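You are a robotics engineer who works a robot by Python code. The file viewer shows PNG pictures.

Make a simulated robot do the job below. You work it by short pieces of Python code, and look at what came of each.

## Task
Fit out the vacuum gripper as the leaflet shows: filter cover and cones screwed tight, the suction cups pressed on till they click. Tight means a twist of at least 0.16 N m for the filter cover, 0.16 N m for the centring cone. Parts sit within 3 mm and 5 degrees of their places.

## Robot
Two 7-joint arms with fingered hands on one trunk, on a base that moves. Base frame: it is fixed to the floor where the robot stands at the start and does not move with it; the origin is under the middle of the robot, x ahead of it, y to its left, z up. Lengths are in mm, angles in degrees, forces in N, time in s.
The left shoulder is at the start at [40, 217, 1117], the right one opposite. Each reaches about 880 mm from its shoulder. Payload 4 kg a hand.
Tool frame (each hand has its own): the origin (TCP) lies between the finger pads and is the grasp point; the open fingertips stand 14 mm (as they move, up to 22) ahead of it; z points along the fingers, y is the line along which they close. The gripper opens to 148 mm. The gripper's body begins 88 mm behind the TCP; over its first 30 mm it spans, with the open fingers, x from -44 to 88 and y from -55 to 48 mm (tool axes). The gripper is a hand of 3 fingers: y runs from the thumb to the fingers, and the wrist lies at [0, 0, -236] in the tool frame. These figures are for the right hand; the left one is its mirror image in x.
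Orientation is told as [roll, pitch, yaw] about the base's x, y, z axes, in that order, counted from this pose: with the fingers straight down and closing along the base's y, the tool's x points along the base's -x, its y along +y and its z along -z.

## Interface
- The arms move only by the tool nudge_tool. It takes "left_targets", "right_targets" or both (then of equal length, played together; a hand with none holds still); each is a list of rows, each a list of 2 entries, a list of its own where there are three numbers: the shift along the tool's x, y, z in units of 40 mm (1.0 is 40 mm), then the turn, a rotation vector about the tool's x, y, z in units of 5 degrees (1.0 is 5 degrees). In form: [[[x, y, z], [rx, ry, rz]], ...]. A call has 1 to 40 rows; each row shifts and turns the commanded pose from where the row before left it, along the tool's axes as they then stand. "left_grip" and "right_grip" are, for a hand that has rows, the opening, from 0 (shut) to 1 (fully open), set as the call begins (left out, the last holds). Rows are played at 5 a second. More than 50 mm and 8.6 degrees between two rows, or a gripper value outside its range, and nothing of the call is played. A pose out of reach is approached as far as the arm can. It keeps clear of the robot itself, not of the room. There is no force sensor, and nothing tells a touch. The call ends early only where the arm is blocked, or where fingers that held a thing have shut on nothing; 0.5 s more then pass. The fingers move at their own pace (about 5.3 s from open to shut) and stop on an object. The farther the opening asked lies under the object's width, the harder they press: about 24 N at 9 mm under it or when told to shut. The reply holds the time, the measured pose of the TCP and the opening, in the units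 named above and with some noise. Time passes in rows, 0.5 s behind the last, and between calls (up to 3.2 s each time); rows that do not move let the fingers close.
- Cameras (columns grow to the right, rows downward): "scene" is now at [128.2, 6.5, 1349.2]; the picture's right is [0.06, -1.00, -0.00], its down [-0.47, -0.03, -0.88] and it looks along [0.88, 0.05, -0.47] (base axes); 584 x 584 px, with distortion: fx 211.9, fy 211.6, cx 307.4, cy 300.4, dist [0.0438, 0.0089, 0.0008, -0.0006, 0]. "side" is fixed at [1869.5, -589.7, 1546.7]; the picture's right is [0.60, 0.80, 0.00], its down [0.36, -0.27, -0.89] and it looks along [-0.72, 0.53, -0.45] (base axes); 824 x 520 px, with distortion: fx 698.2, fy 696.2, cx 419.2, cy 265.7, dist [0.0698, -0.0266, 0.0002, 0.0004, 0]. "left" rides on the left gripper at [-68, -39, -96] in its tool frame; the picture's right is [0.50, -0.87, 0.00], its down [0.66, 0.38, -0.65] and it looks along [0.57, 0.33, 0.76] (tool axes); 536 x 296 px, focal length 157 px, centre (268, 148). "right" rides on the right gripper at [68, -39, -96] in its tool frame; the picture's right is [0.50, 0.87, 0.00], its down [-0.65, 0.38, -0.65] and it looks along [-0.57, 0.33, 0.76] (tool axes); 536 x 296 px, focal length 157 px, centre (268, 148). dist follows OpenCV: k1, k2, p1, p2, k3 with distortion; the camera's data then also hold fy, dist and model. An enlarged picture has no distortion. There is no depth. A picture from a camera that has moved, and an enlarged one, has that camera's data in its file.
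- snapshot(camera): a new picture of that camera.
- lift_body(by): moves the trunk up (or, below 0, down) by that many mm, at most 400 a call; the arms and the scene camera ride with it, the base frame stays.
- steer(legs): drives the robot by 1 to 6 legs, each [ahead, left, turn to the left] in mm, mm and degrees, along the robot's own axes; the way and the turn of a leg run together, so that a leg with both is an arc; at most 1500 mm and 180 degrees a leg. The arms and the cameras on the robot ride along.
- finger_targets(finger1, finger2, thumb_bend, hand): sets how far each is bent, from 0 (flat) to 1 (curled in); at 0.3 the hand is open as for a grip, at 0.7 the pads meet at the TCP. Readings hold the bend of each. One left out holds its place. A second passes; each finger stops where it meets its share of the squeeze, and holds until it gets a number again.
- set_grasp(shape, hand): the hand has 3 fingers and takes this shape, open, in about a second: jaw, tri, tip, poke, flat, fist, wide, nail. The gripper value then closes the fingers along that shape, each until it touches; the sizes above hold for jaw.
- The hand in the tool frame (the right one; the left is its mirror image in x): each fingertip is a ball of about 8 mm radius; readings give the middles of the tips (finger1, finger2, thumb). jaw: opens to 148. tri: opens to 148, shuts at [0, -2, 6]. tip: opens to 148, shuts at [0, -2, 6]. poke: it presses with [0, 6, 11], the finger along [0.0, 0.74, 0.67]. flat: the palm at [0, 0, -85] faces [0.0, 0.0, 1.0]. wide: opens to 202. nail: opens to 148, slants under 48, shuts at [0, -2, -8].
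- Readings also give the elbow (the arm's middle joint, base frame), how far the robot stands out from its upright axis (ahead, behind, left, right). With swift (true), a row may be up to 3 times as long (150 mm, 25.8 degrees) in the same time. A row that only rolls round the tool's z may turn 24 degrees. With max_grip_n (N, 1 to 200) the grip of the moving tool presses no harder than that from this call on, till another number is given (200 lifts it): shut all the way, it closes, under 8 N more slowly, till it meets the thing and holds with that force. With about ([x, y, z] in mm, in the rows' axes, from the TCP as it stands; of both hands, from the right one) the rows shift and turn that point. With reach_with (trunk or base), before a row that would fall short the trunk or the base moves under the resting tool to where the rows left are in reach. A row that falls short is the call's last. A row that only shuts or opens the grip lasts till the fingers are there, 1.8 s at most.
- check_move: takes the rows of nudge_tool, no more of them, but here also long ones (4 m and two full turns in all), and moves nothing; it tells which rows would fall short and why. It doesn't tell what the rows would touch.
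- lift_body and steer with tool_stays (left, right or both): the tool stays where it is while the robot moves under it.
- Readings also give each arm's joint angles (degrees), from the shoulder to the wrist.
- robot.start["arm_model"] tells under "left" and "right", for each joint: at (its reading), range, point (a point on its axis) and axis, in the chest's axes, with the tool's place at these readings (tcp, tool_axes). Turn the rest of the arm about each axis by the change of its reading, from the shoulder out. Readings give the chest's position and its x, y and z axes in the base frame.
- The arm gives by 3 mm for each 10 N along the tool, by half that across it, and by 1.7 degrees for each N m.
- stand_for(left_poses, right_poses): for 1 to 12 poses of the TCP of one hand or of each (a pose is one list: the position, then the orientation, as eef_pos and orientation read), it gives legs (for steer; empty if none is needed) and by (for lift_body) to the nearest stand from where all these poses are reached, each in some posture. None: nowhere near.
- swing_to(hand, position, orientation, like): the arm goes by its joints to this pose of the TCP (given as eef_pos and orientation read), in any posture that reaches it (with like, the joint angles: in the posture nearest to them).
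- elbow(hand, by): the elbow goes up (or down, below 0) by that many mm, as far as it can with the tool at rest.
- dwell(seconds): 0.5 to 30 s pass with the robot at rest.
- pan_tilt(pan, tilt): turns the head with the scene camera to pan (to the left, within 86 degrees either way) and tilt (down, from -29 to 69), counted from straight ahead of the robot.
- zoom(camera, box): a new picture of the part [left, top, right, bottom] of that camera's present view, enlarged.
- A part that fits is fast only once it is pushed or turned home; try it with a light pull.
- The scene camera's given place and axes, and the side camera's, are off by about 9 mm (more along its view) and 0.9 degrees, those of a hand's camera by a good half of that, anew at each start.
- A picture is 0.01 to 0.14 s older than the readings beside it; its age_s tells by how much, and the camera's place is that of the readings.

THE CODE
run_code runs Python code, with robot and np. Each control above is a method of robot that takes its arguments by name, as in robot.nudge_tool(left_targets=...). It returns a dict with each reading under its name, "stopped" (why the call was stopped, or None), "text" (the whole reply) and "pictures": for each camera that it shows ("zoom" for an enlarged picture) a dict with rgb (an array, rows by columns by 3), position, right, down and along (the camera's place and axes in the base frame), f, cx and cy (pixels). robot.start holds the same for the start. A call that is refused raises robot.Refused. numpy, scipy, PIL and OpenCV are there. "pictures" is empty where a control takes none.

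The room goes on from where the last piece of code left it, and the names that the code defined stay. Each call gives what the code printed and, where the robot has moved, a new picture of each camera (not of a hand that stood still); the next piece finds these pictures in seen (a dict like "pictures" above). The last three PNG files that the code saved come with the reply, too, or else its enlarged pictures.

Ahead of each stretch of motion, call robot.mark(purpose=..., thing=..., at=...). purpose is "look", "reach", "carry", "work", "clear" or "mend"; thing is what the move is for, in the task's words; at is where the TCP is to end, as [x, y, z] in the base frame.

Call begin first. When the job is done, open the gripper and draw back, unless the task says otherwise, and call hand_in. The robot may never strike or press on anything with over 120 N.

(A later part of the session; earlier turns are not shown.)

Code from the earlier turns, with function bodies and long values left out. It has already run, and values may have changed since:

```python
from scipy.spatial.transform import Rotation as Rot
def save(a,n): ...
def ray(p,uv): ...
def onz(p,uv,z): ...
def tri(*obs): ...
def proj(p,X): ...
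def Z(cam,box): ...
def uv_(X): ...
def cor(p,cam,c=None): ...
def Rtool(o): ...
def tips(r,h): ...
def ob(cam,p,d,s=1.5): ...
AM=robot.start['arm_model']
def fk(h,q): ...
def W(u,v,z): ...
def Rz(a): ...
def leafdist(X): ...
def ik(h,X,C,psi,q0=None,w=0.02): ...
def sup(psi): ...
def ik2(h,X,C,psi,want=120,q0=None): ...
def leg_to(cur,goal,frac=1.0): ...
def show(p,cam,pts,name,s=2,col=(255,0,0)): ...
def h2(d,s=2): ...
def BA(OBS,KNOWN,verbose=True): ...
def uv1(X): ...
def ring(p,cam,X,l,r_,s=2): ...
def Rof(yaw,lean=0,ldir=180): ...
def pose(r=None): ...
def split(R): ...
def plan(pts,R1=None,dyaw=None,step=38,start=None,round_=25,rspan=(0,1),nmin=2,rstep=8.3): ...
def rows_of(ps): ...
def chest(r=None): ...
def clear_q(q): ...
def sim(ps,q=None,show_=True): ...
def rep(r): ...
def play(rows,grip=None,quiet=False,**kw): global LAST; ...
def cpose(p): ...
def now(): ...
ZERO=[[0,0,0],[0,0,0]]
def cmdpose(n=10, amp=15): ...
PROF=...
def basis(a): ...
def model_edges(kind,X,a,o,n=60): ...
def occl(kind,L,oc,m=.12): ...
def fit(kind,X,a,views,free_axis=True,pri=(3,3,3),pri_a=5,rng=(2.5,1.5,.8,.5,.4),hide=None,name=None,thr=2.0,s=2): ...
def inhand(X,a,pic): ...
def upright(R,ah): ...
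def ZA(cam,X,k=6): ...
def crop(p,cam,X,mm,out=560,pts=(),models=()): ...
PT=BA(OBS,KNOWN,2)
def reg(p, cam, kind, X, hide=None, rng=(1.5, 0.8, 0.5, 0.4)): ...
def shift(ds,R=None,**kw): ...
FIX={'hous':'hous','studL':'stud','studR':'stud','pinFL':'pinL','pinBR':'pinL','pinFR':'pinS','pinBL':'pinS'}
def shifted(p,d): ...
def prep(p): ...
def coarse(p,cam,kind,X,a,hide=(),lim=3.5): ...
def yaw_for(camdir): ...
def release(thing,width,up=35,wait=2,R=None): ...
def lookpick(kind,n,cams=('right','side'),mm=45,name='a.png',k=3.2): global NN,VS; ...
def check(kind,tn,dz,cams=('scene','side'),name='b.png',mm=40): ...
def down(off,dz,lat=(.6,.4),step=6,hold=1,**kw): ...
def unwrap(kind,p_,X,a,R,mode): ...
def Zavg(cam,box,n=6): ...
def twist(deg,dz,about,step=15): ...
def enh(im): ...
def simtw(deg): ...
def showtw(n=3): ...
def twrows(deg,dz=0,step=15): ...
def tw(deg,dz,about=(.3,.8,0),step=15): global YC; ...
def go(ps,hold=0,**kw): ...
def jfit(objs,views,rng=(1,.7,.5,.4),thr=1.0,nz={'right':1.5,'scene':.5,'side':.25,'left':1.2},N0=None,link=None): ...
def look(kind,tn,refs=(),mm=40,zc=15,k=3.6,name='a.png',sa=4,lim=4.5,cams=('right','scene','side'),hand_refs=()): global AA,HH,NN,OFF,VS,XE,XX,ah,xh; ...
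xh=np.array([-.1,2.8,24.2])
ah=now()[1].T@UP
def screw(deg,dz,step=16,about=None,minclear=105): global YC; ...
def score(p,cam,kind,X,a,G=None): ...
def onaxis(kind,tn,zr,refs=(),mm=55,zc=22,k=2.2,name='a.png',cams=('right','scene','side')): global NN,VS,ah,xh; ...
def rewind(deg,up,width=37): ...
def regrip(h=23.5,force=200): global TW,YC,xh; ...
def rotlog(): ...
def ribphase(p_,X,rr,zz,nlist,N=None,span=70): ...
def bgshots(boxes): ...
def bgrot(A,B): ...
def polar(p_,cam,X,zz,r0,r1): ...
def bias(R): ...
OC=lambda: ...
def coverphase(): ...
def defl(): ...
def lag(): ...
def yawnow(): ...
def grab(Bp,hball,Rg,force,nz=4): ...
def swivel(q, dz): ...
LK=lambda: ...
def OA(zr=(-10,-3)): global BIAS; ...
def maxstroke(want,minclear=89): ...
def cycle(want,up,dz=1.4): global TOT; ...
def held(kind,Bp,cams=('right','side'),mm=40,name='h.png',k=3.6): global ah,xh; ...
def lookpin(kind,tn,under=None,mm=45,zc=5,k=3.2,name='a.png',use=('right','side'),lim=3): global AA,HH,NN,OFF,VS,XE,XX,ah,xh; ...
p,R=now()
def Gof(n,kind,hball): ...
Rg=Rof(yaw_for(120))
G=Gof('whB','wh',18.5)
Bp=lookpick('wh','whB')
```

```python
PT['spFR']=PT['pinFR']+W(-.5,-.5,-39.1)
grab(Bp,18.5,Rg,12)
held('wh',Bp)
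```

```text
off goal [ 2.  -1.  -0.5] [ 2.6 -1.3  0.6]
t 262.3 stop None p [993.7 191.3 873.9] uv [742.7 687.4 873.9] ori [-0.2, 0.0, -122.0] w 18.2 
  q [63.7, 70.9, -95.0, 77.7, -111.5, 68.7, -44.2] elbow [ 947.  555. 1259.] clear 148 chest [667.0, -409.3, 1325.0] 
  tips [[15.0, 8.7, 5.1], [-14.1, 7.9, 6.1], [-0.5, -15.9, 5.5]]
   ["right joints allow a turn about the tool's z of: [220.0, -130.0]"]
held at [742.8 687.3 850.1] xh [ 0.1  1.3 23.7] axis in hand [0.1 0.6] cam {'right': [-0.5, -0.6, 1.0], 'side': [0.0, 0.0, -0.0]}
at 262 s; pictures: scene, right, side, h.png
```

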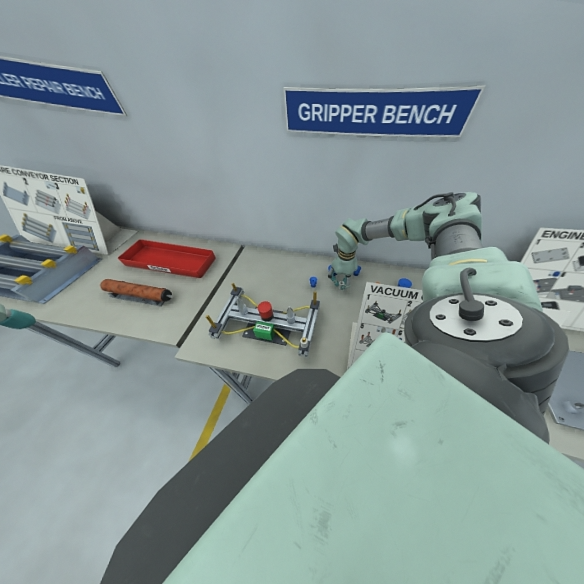

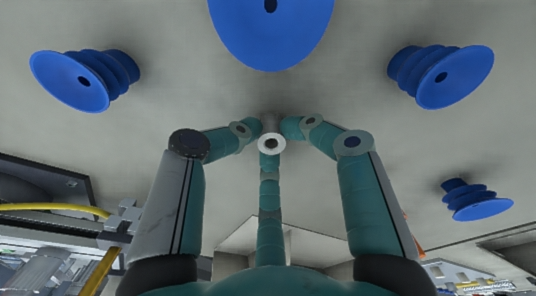

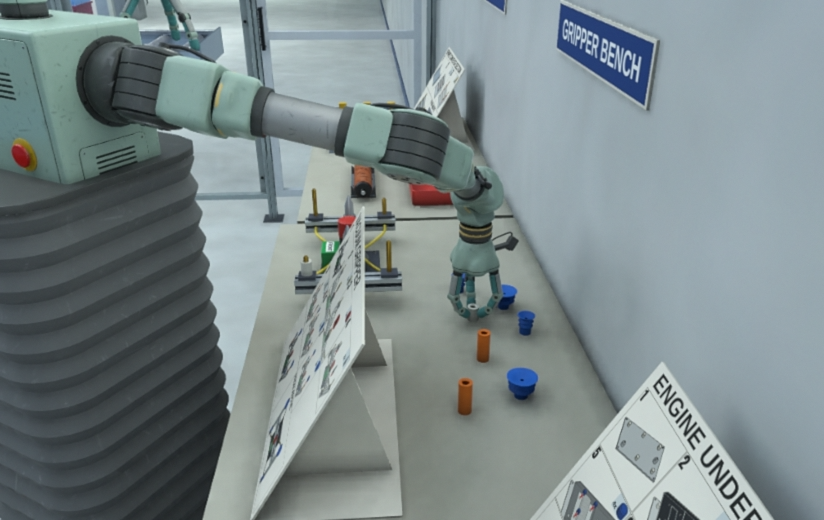

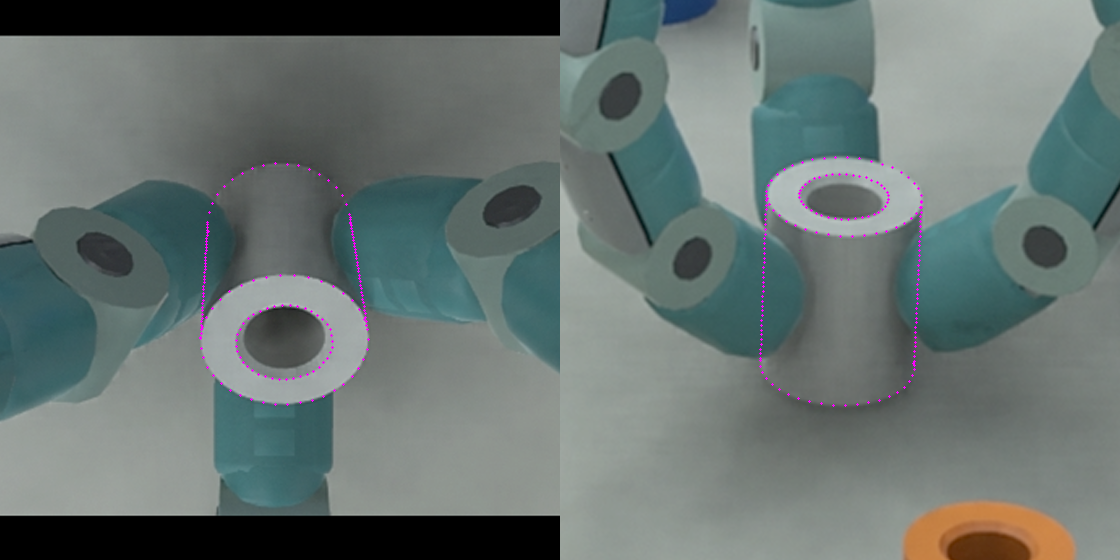

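```python
p,R=now();Rp=upright(Rof(yaw_for(120)),ah);goal=PT['pinBL']+[0,0,7]-Rp@xh-bias(Rp)
robot.mark(purpose='carry',thing='short spacer',at=(goal-[0,0,46]).round().tolist())
go(plan([p+[0,0,85],W(450,600,1020),goal+[0,0,30],goal],Rp,start=(p,R),rspan=(.25,.85),round_=16),2)
lookpin('wh','pinBL')
```

```text
t 266.8 stop None p [589.3 262.5 990.7] uv [361.7 534.2 990.7] ori [0.7, 0.5, -121.7] w 18.4 
  q [83.1, 20.2, -95.9, 48.8, -119.2, 95.9, -33.6] elbow [ 633.  479. 1282.] clear 223 chest [665.4, -410.0, 1324.0] 
  tips [[14.9, 8.1, 5.1], [-12.9, 7.7, 5.2], [-0.5, -15.9, 5.5]]
   ["right joints allow a turn about the tool's z of: [220.0, -140.0]"]
  off goal [-1.1  0.2  2.5] [-0.8  0.3  1.8]
part-target [-0.38  0.21  8.2 ] coarse [-0.6  0.3  8. ] tilt [-0.8  0.3] | refs [[-0.0, -0.0, 0.1]] | cam {'right': [0.2, -0.5, -0.7], 'side': [0.1, 0.0, -0.2]} | moved in hand [-0.1  0.1  0.1] xh [ 0.2  1.2 23.6] [ 0.7 -0. ]
at 267 s; pictures: scene, right, side, a.png
```

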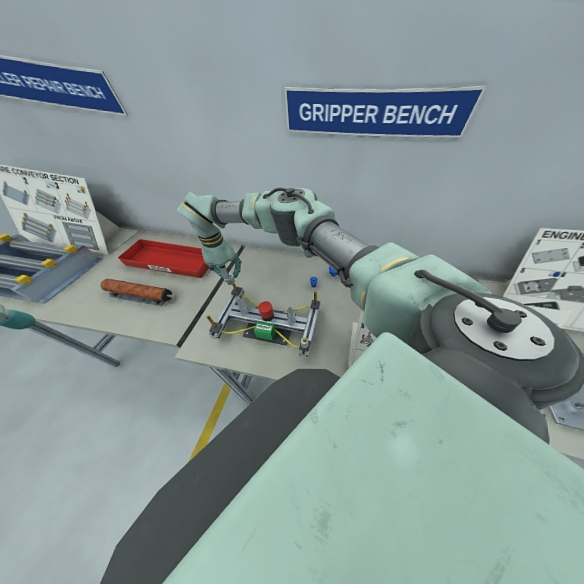

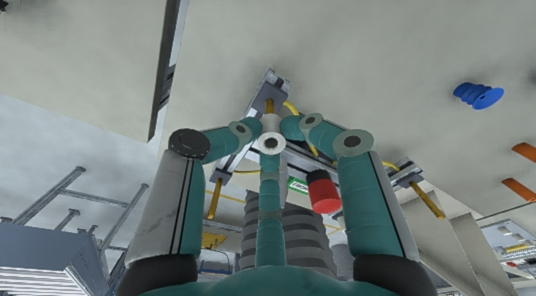

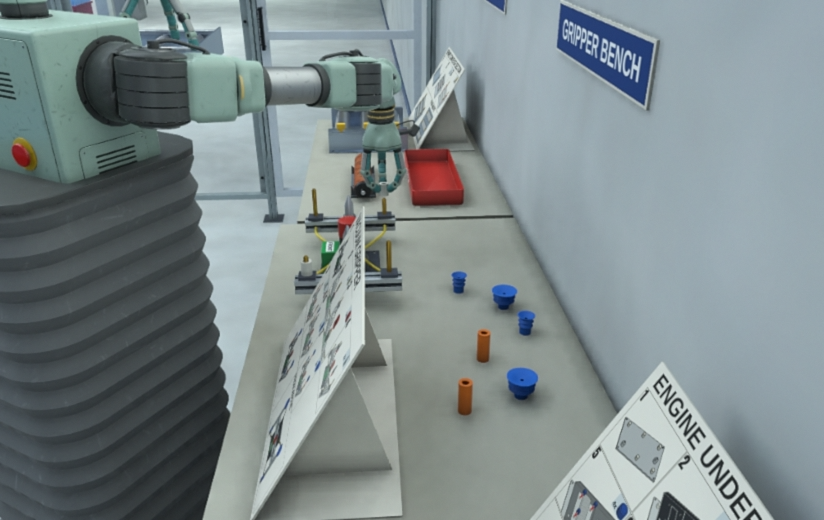

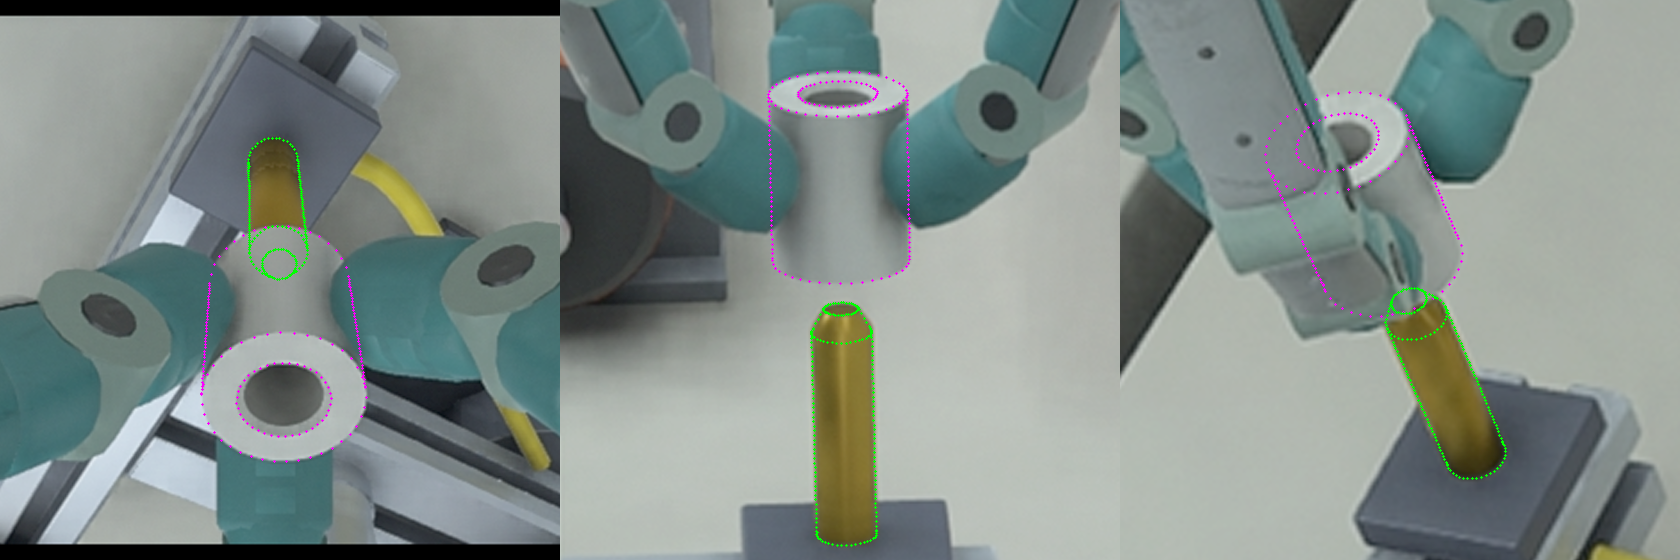

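```python
down(OFF*[.6,.6,1],14,lat=(.7,.3),step=5,hold=0)
lookpin('wh','pinBL')
```

```text
t 268.0 stop None p [590.4 261.4 975.4] uv [363.2 533.8 975.4] ori [0.7, 0.5, -121.7] w 18.4 
  q [81.6, 19.7, -95.7, 47.7, -119.2, 94.3, -33.4] elbow [ 632.  475. 1269.] clear 220 chest [665.4, -410.0, 1324.0] 
  tips [[14.9, 8.1, 5.1], [-12.9, 7.7, 5.2], [-0.5, -15.9, 5.5]]
   ["right joints allow a turn about the tool's z of: [220.0, -140.0]"]
part-target [ 0.31 -0.13 -7.32] coarse [-0.4 -0.4 -7.7] tilt [-0.9  0.1] | refs [[-0.1, -0.0, 0.1]] | cam {'right': [0.8, -1.0, 1.0], 'side': [0.1, 0.0, -0.3]} | moved in hand [-0.1  0.2  0.4] xh [ 0.4  1.1 23.2] [ 0.6 -0.1]
at 268 s; pictures: scene, right, side, a.png
```

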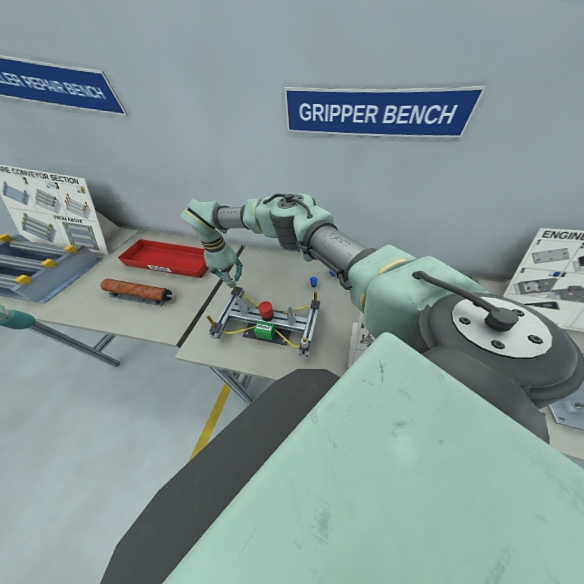

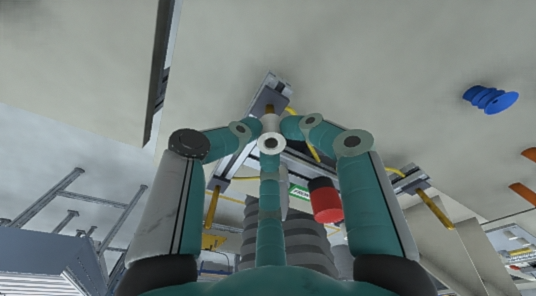

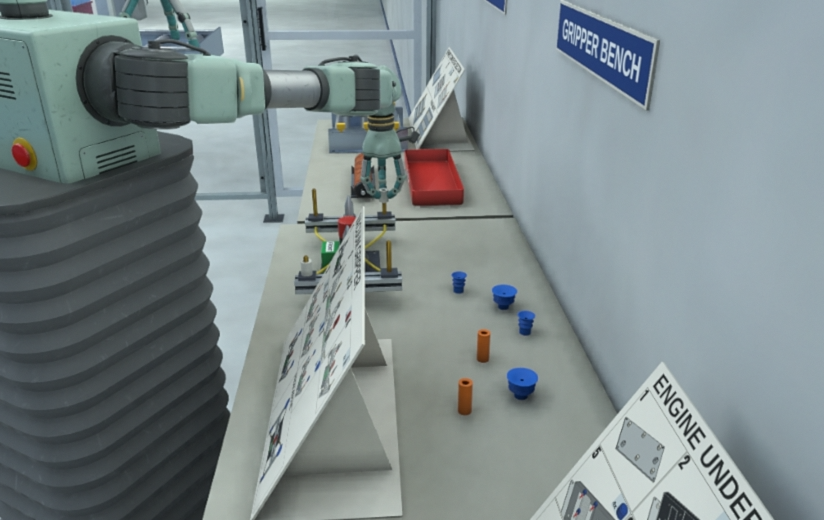

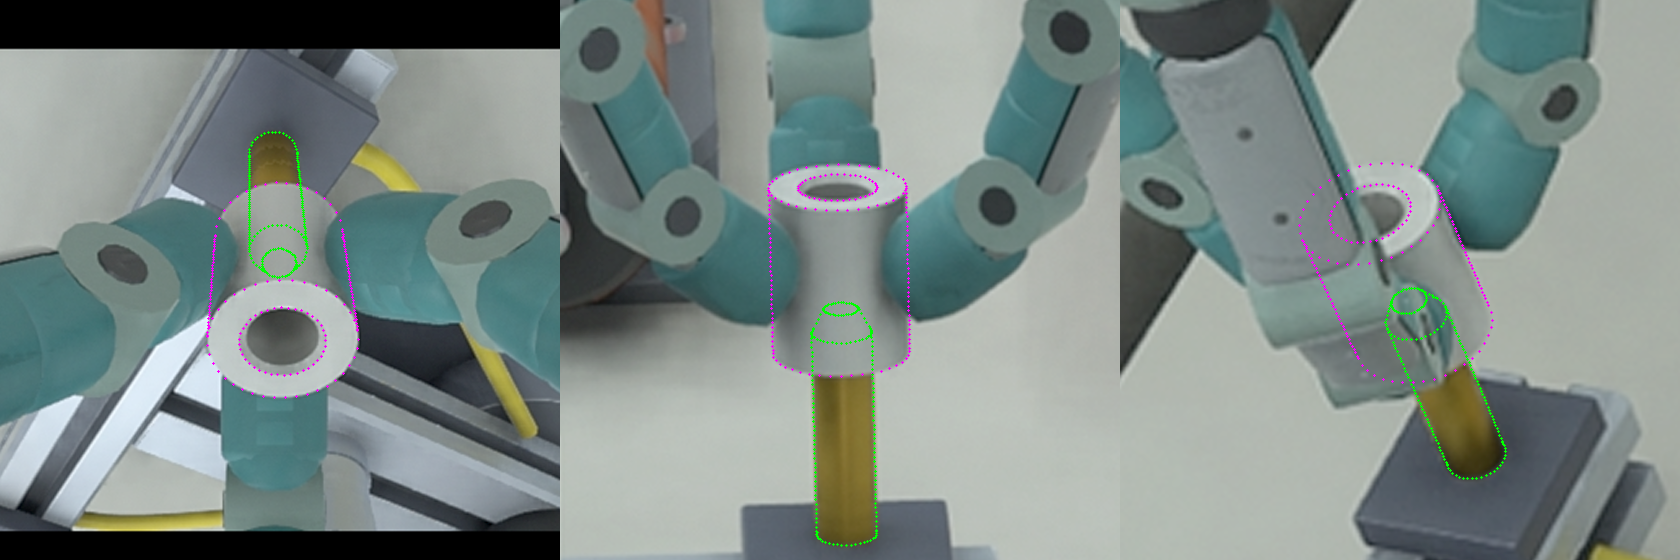

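```python
down(OFF*[0,0,1],31.5,lat=(.7,.3),step=8,hold=1)
X=onaxis('wh','pinBL',(-42,-25),zc=-20,mm=45,k=3)
p,R=now()
Rg=Rof(yaw_for(120))
ps=plan([p+[0,0,40]],start=(p,R));q=sim(ps)
for n,pin,via in (('or1','pinFL',[W(400,560,1015),W(700,650,1030)]),('or2','pinBR',[W(420,420,1050),W(760,610,1040)])):
    G=Gof(n,'or',45);print(n,uv1(G))
    ps=plan(via+[G+[0,0,90],G+[0,0,40]],Rg,start=ps[-1]);q=sim(ps,q)
    ps=plan([G],Rg,start=ps[-1]);q=sim(ps,q)
    goal=PT[pin]+[0,0,57]
    ps=plan([G+[0,0,80],W(730,600,1070),goal+[0,0,30],goal],Rg,start=ps[-1],round_=16);q=sim(ps,q)
    ps=plan([goal-[0,0,73]],start=ps[-1]);q=sim(ps,q)
    ps=plan([goal-[0,0,30]],start=ps[-1]);q=sim(ps,q)
```

```text
t 269.3 stop None p [591.5 261.1 943.8] uv [364.3 534.2 943.8] ori [0.8, 0.6, -121.7] w 18.5 
  q [78.5, 18.1, -95.3, 43.7, -118.9, 91.1, -34.2] elbow [ 629.  465. 1254.] clear 213 chest [665.2, -410.1, 1324.0] 
  tips [[14.9, 8.1, 5.1], [-14.1, 7.2, 6.4], [-0.5, -15.9, 5.5]]
   ["right joints allow a turn about the tool's z of: [220.0, -140.0]"]
on axis: scan z -38.8 fit [  0.2   0.1 -38.6] tilt [-0.2 -0.6] xh [ 0.3  0.8 23.1] {'right': [1.8, -0.8, 0.7], 'scene': [0.5, -0.0, -0.3], 'side': [0.0, -0.1, -0.1]}
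sim n 3 end [  82.   18.  -96.   44. -118.   95.  -36.] elbow [ 625.  469. 1272.] clear end 226 min 220 err 0.0
or1 [879.3 684.1 899.9]
sim n 18 end [  79.   91. -109.   89. -109.   71.  -55.] elbow [1058.  518. 1312.] clear end 173 min 173 err 0.0
sim n 3 end [  75.   88. -113.   85. -104.   62.  -53.] elbow [1040.  528. 1303.] clear end 159 min 159 err 0.0
sim n 21 end [  86.   18.  -92.   78. -126.  104.   -6.] elbow [ 623.  471. 1298.] clear end 240 min 164 err 0.0
sim n 4 end [  78.   17.  -92.   75. -129.   98.   -5.] elbow [ 623.  462. 1251.] clear end 217 min 217 err 0.0
sim n 3 end [  83.   18.  -92.   77. -127.  102.   -6.] elbow [ 623.  469. 1279.] clear end 230 min 220 err 0.0
or2 [1019.5  631.8  900.5]
sim n 23 end [  86.  112. -117.   97. -111.   70.  -67.] elbow [1156.  434. 1319.] clear end 135 min 135 err 0.0
sim n 3 end [  90.  108. -127.   93. -108.   61.  -65.] elbow [1143.  449. 1307.] clear end 115 min 115 err 0.0
sim n 15 end [  83.   72.  -90.  118. -127.  102.  -19.] elbow [ 938.  563. 1307.] clear end 187 min 122 err 0.0
sim n 4 end [  73.   70.  -93.  114. -130.   91.  -14.] elbow [ 930.  562. 1279.] clear end 139 min 139 err 0.0
sim n 3 end [  79.   71.  -91.  117. -128.   97.  -17.] elbow [ 936.  563. 1296.] clear end 167 min 147 err 0.0
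at 269 s; pictures: scene, right, side, a.png
```

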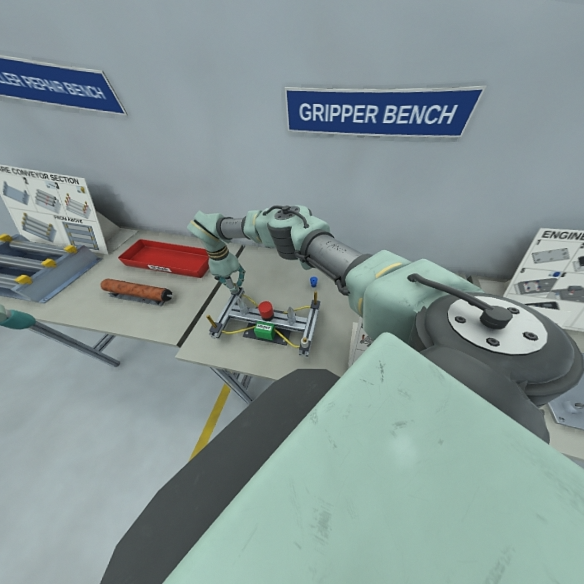

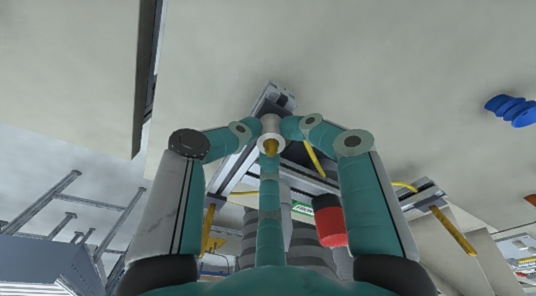

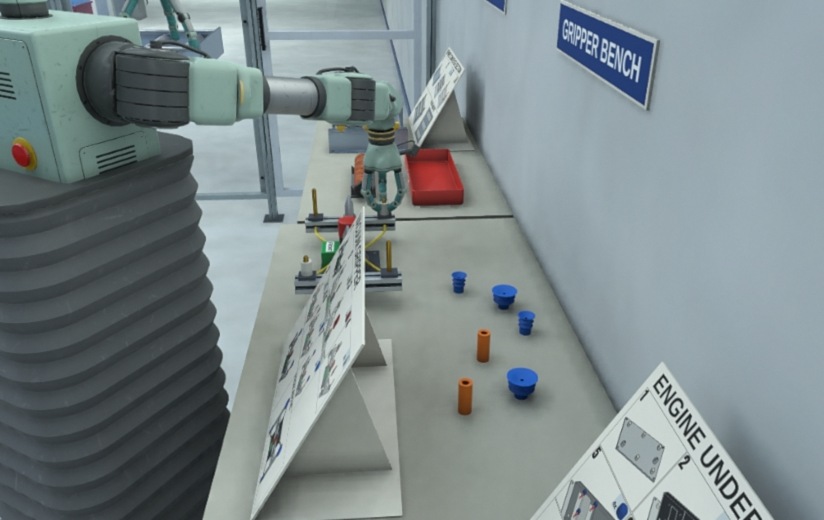

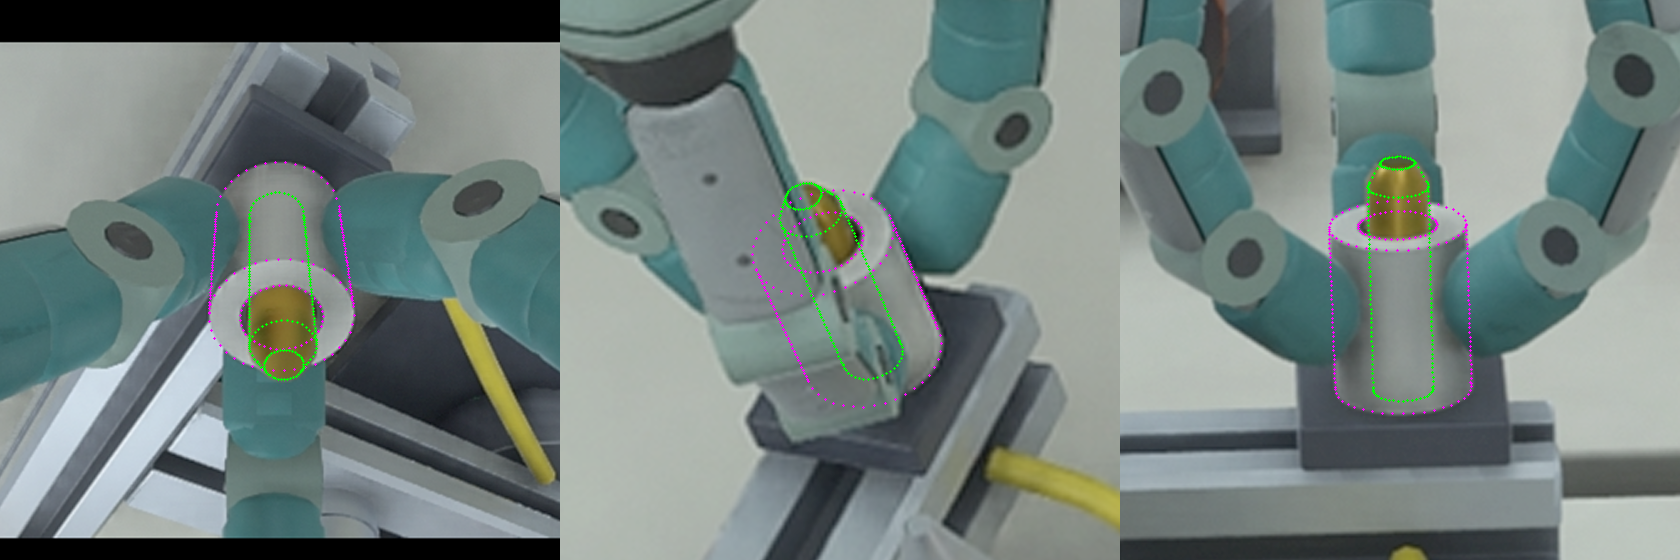

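```python
release('short spacer',40,up=40)
Rg=Rof(yaw_for(120));G=Gof('or1','or',45)
robot.mark(purpose='reach',thing='long spacer',at=G.round().tolist())
go(plan([W(385,565,1018),W(700,650,1025),G+[0,0,90],G+[0,0,40]],Rg,start=now()),1)
X=check('wh','pinBL',-39.2);PT['spBL']=X;FIX['spBL']='wh'
Bp=lookpick('or','or1')
```

```text
t 276.8 stop None p [1108.3  116.3  940.8] uv [879.6 684.2 940.8] ori [0.1, 0.0, -122.0] w 40.4 
  q [75.5, 92.0, -104.2, 90.2, -109.6, 72.0, -55.3] elbow [1063.  513. 1314.] clear 174 chest [667.6, -411.4, 1325.2] 
  tips [[25.8, 14.8, 6.0], [-23.6, 14.7, 6.1], [-0.7, -28.1, 6.2]]
   ["right joints allow a turn about the tool's z of: [220.0, -110.0]"]
  off goal [-2.3  0.5  0.8] [0.3 0.2 0.9]
seat wh pinBL [ -0.8   0.4 -39.2] z 919.8 tilt [0.1 0. ] [0.2, 0.2]
part at [878.9 684.1 849.3] vs map [-0.4  0.1 -0.2] cam {'right': [0.8, -0.5, 0.9], 'side': [0.0, 0.0, 0.1]}
at 277 s; pictures: scene, right, side, b.png, a.png
```

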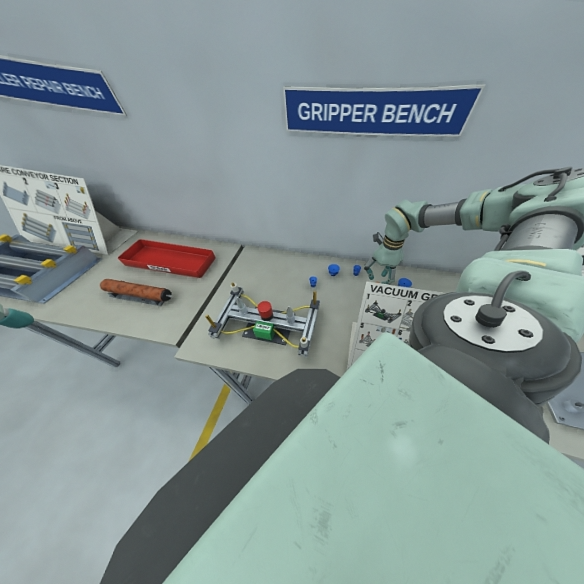

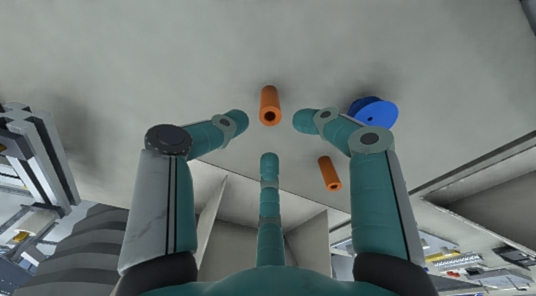

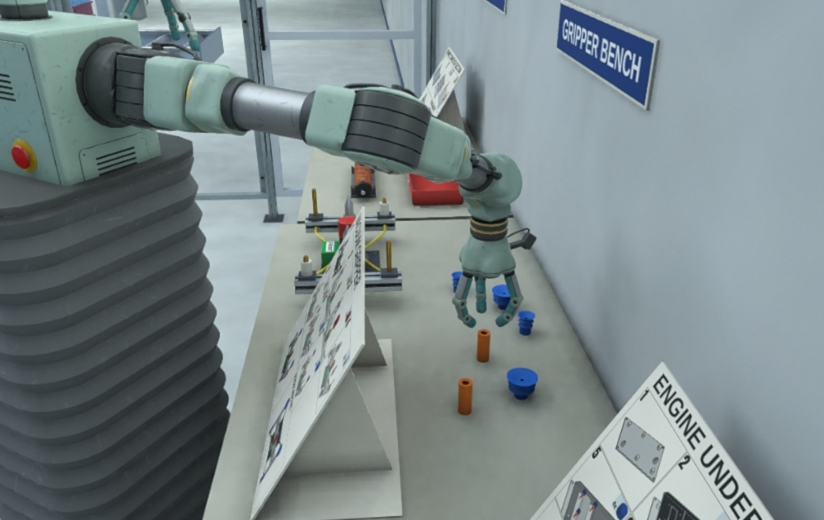

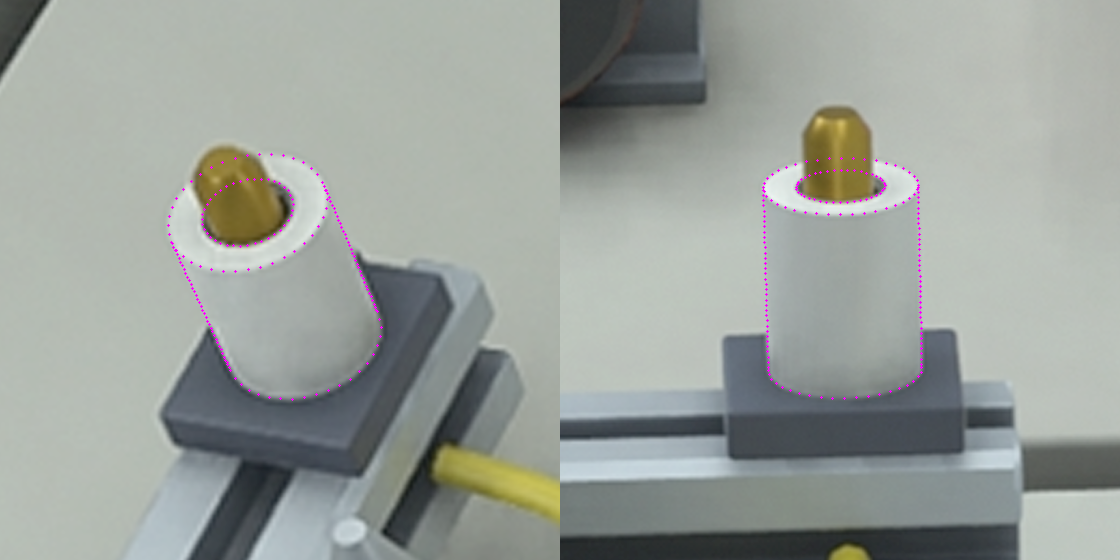

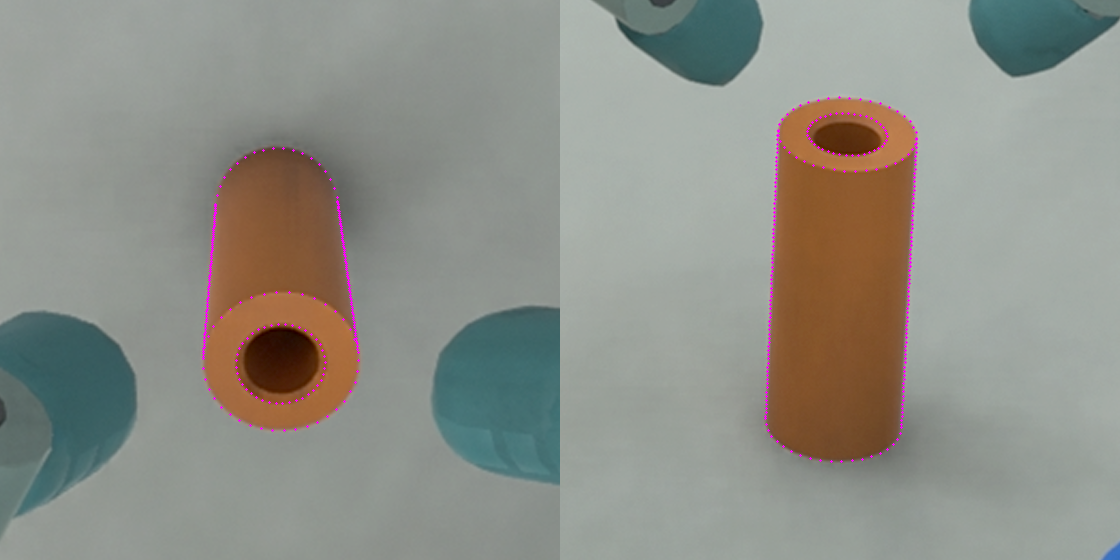

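```python
grab(Bp,42,Rg,12)
held('or',Bp,mm=45,k=3.2)
```

```text
off goal [ 1.9 -0.   0.2] [ 3.6 -0.1  0.1]
t 279.6 stop None p [1107.3  117.8  895.8] uv [877.9 685.  895.8] ori [0.1, -0.1, -121.9] w 18.4 
  q [70.1, 87.6, -107.5, 85.5, -104.2, 61.7, -52.8] elbow [1043.  528. 1301.] clear 158 chest [667.6, -411.2, 1325.2] 
  tips [[13.5, 6.9, 5.0], [-14.8, 8.6, 7.0], [-0.4, -15.7, 4.5]]
   ["right joints allow a turn about the tool's z of: [220.0, -120.0]"]
held at [877.7 682.7 849.9] xh [-1.2  1.5 45. ] axis in hand [-0.7 -0.8] cam {'right': [-0.1, -0.0, 0.5], 'side': [0.0, -0.0, 0.0]}
at 280 s; pictures: scene, right, side, h.png
```

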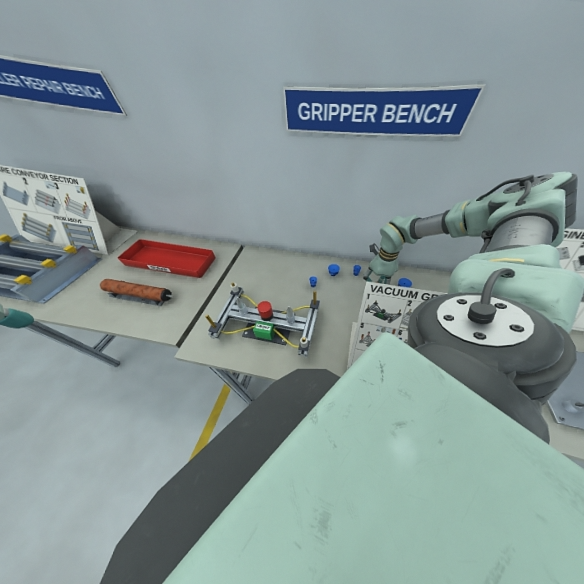

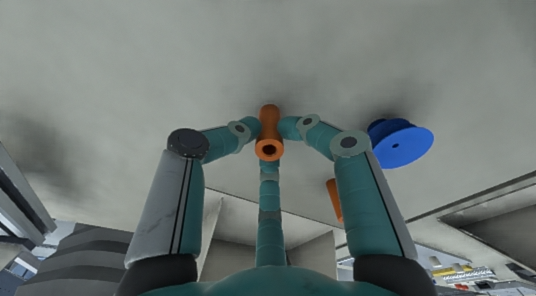

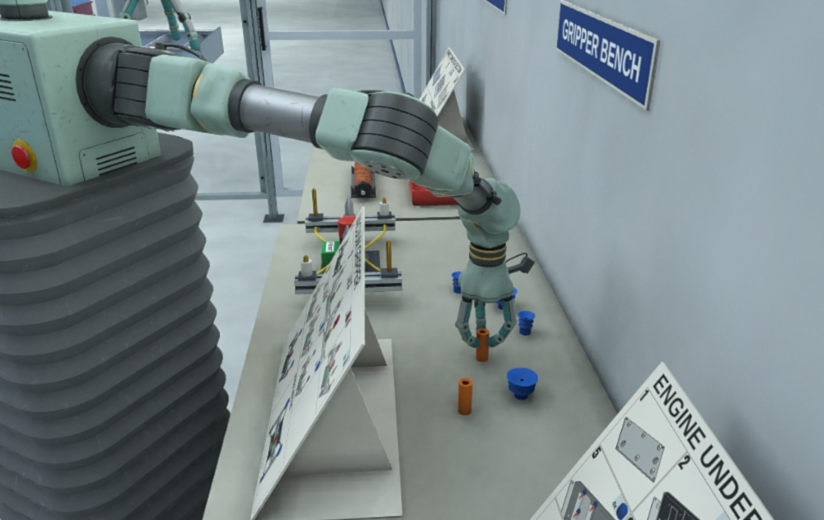

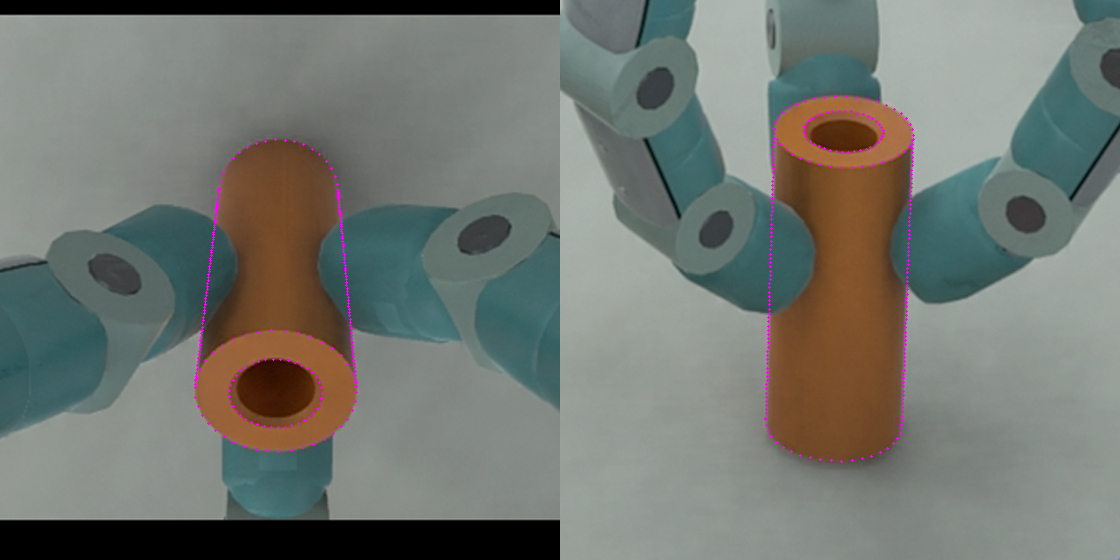

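```python
p,R=now();Rp=upright(Rof(yaw_for(120)),ah);goal=PT['pinFL']+[0,0,7]-Rp@xh-bias(Rp)
robot.mark(purpose='carry',thing='long spacer',at=(goal-[0,0,73]).round().tolist())
go(plan([p+[0,0,85],W(730,605,1066),goal+[0,0,30],goal],Rp,start=(p,R),rspan=(.25,.85),round_=16),2)
lookpin('or','pinFL',zc=15,mm=52,k=2.8)
```

```text
t 285.1 stop None p [ 507.9  125.8 1040.2] uv [ 364.8  375.1 1040.2] ori [-1.0, -0.7, -121.5] w 19.5 
  q [84.9, 20.4, -90.0, 81.8, -127.4, 104.2, -5.0] elbow [ 633.  479. 1293.] clear 233 chest [664.6, -410.0, 1325.3] 
  tips [[13.1, 7.1, 4.8], [-13.3, 8.6, 5.3], [-0.4, -15.7, 4.5]]
   ["right joints allow a turn about the tool's z of: [200.0, -170.0]"]
  off goal [ 3.1 -0.3  3. ] [ 3.4 -1.1  3. ]
part-target [ 2.02 -0.61 10.98] coarse [ 3.  -0.5 11. ] tilt [2.2 0.2] | refs [[-0.0, -0.1, 0.1]] | cam {'right': [0.0, -0.8, 0.9], 'side': [0.1, 0.2, -0.3]} | moved in hand [-1.5  0.1  0.8] xh [-1.1 -0.  44.2] [-0.4  1.1]
at 285 s; pictures: scene, right, side, a.png
```

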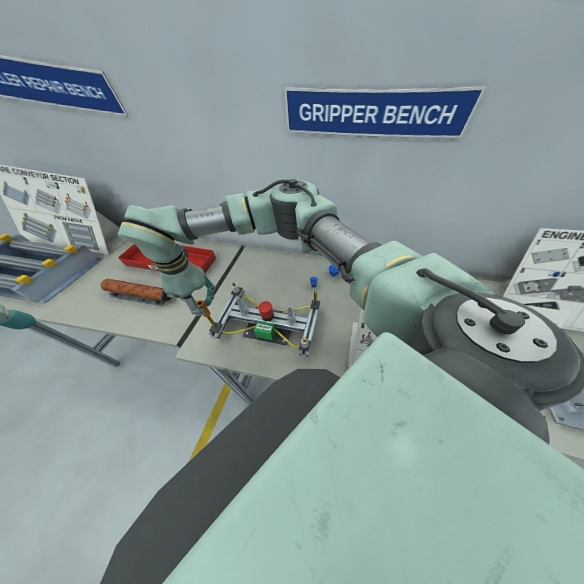

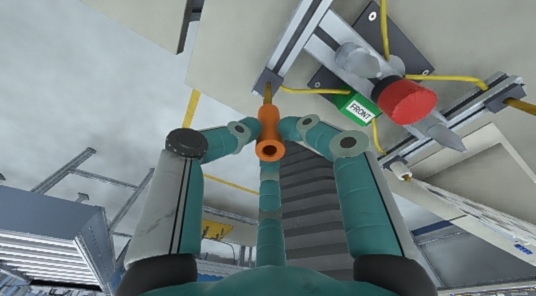

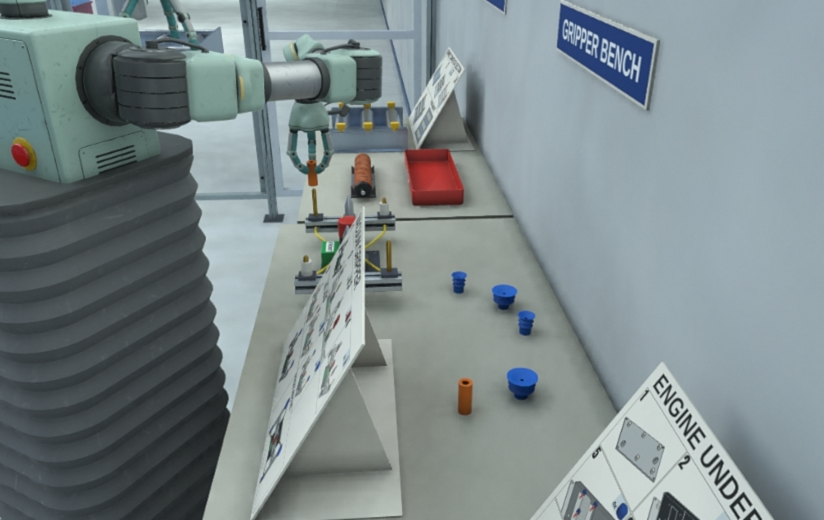

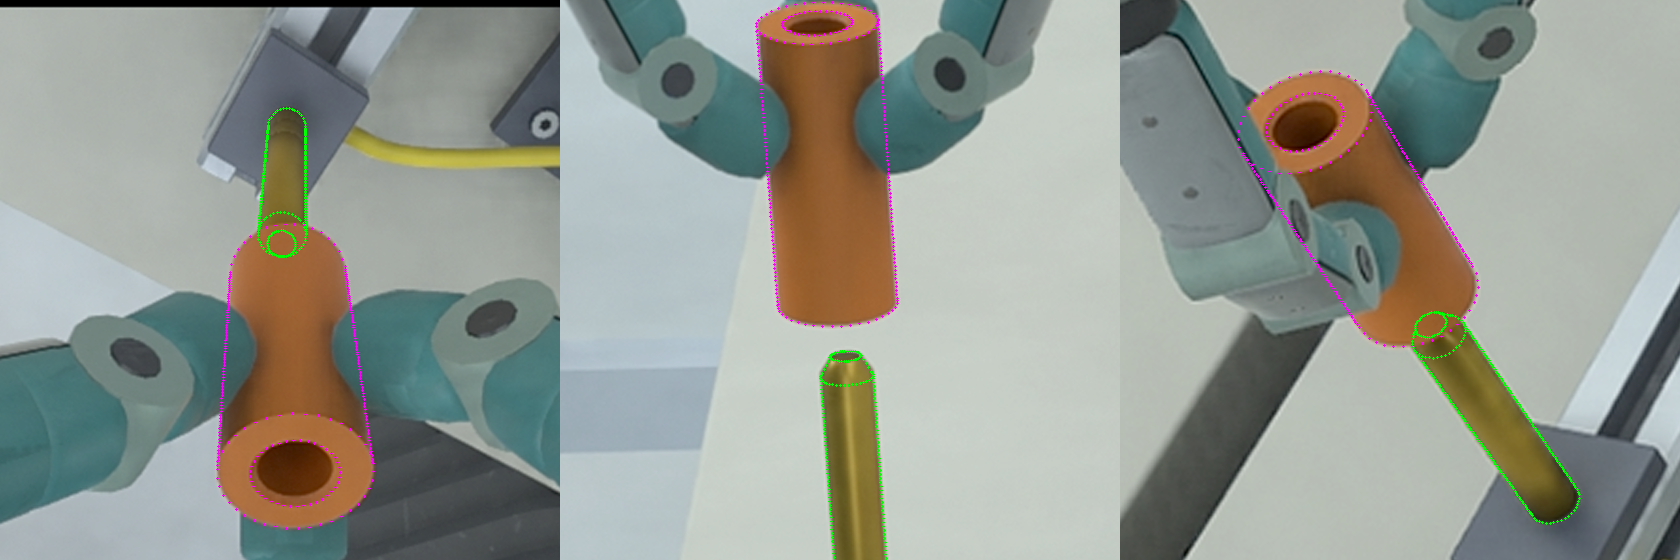

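```python
lookpin('or','pinFL',zc=15,mm=52,k=2.8,use=('right','side','scene'))
def settle(dz,gain=.8,gt=.9,step=5,hold=0,**kw):
    # straighten the part about its bottom, centre it, and lower it by dz
    p,R=now();rv=Rot.from_matrix(upright(R,ah)@R.T).as_rotvec()*gt;B=p+R@xh
    n=max(3,int(np.ceil(abs(dz)/step))+1);k=np.arange(n);v=np.minimum(1,np.minimum((k+1)/2.5,(n-k)/2.5));v=np.cumsum(v)/v.sum()
    l=np.r_[.7,np.ones(n-1)];ps=[(p,R)]
    for a,b in zip(l,v):
        Ri=Rot.from_rotvec(rv*a).as_matrix()@R;ps.append((B+W(-OFF[0]*gain*a,-OFF[1]*gain*a,-dz*b)-Ri@xh,Ri))
    return play(rows_of(ps)+[ZERO]*hold,**kw)
settle(OFF[2]+2.5,gain=.7)
lookpin('or','pinFL',zc=10,mm=52,k=2.8,use=('right','side','scene'))
```

```text
part-target [ 1.95 -0.65 10.98] coarse [ 1.3 -0.9 10.9] tilt [2.2 0.2] | refs [[-0.1, -0.1, 0.1]] | cam {'right': [-0.0, -0.8, 0.9], 'scene': [0.6, 0.1, -0.2], 'side': [0.1, 0.2, -0.2]} | moved in hand [-0.1  0.   0. ] xh [-1.1 -0.1 44.2] [-0.4  1.2]
t 286.3 stop None p [ 506.3  127.9 1027.7] uv [ 362.3  376.1 1027.7] ori [1.1, -0.3, -121.5] w 19.5 
  q [84.2, 18.4, -91.4, 77.9, -127.0, 104.3, -6.8] elbow [ 623.  471. 1290.] clear 235 chest [664.7, -410.0, 1325.3] 
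  tips [[13.1, 7.1, 4.8], [-13.3, 8.6, 5.3], [-0.4, -15.7, 4.5]]
   ["right joints allow a turn about the tool's z of: [200.0, -170.0]"]
part-target [ 0.6   0.2  -3.39] coarse [-0.8 -0.3 -3.2] tilt [ 0.2 -0.1] | refs [[-0.1, -0.1, 0.1]] | cam {'right': [1.4, 0.1, 1.2], 'scene': [0.5, 0.2, -0.1], 'side': [0.1, 0.2, -0.3]} | moved in hand [ 0.1 -0.1 -0. ] xh [-1.2  0.  44.2] [-0.4  1.1]
at 286 s; pictures: scene, right, side, a.png
```

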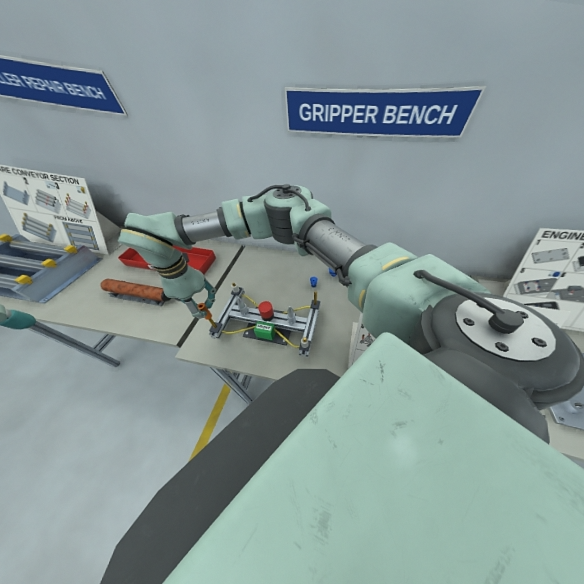

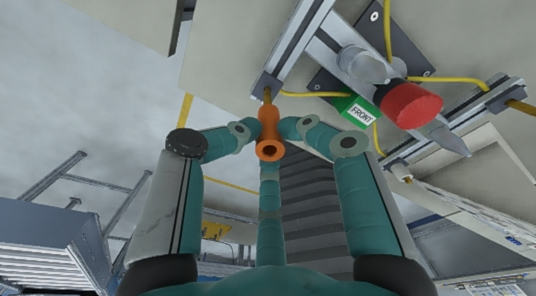

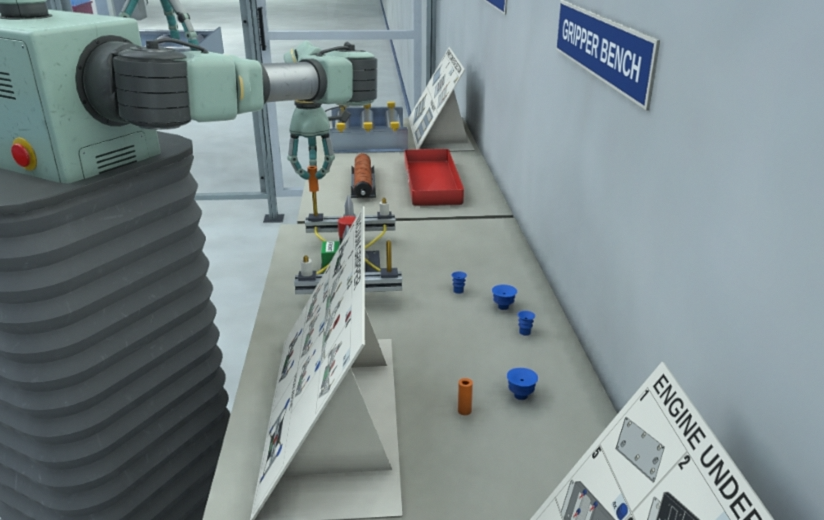

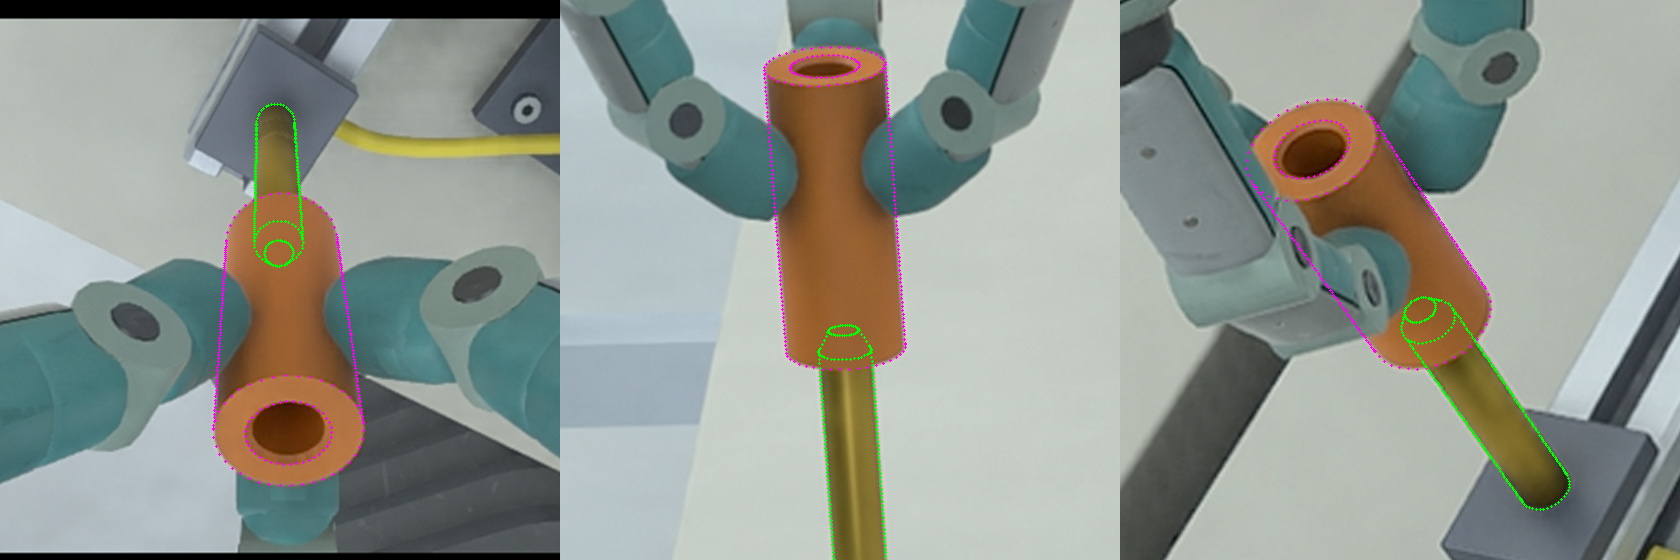

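```python
down(OFF*[.6,.6,1],62.3,lat=(.7,.3),step=9,hold=1)
X=onaxis('or','pinFL',(-69,-45),zc=-30,mm=50,k=2.8)
```

```text
t 288.2 stop None p [506.8 128.5 964.5] uv [362.4 376.8 964.5] ori [1.1, -0.3, -121.5] w 19.5 
  q [78.0, 17.4, -92.4, 74.7, -129.1, 98.3, -5.6] elbow [ 626.  462. 1251.] clear 216 chest [664.1, -410.0, 1325.3] 
  tips [[13.1, 7.1, 4.8], [-13.3, 8.6, 5.3], [-0.4, -15.7, 4.5]]
   ["right joints allow a turn about the tool's z of: [190.0, -170.0]"]
on axis: scan z -65.9 fit [  0.3  -0.1 -65.9] tilt [ 0.2 -0. ] xh [-1.2 -0.3 44.1] {'right': [-0.6, 0.1, 1.1], 'scene': [0.3, 0.2, -0.1], 'side': [0.0, 0.2, -0.1]}
at 288 s; pictures: scene, right, side, a.png
```

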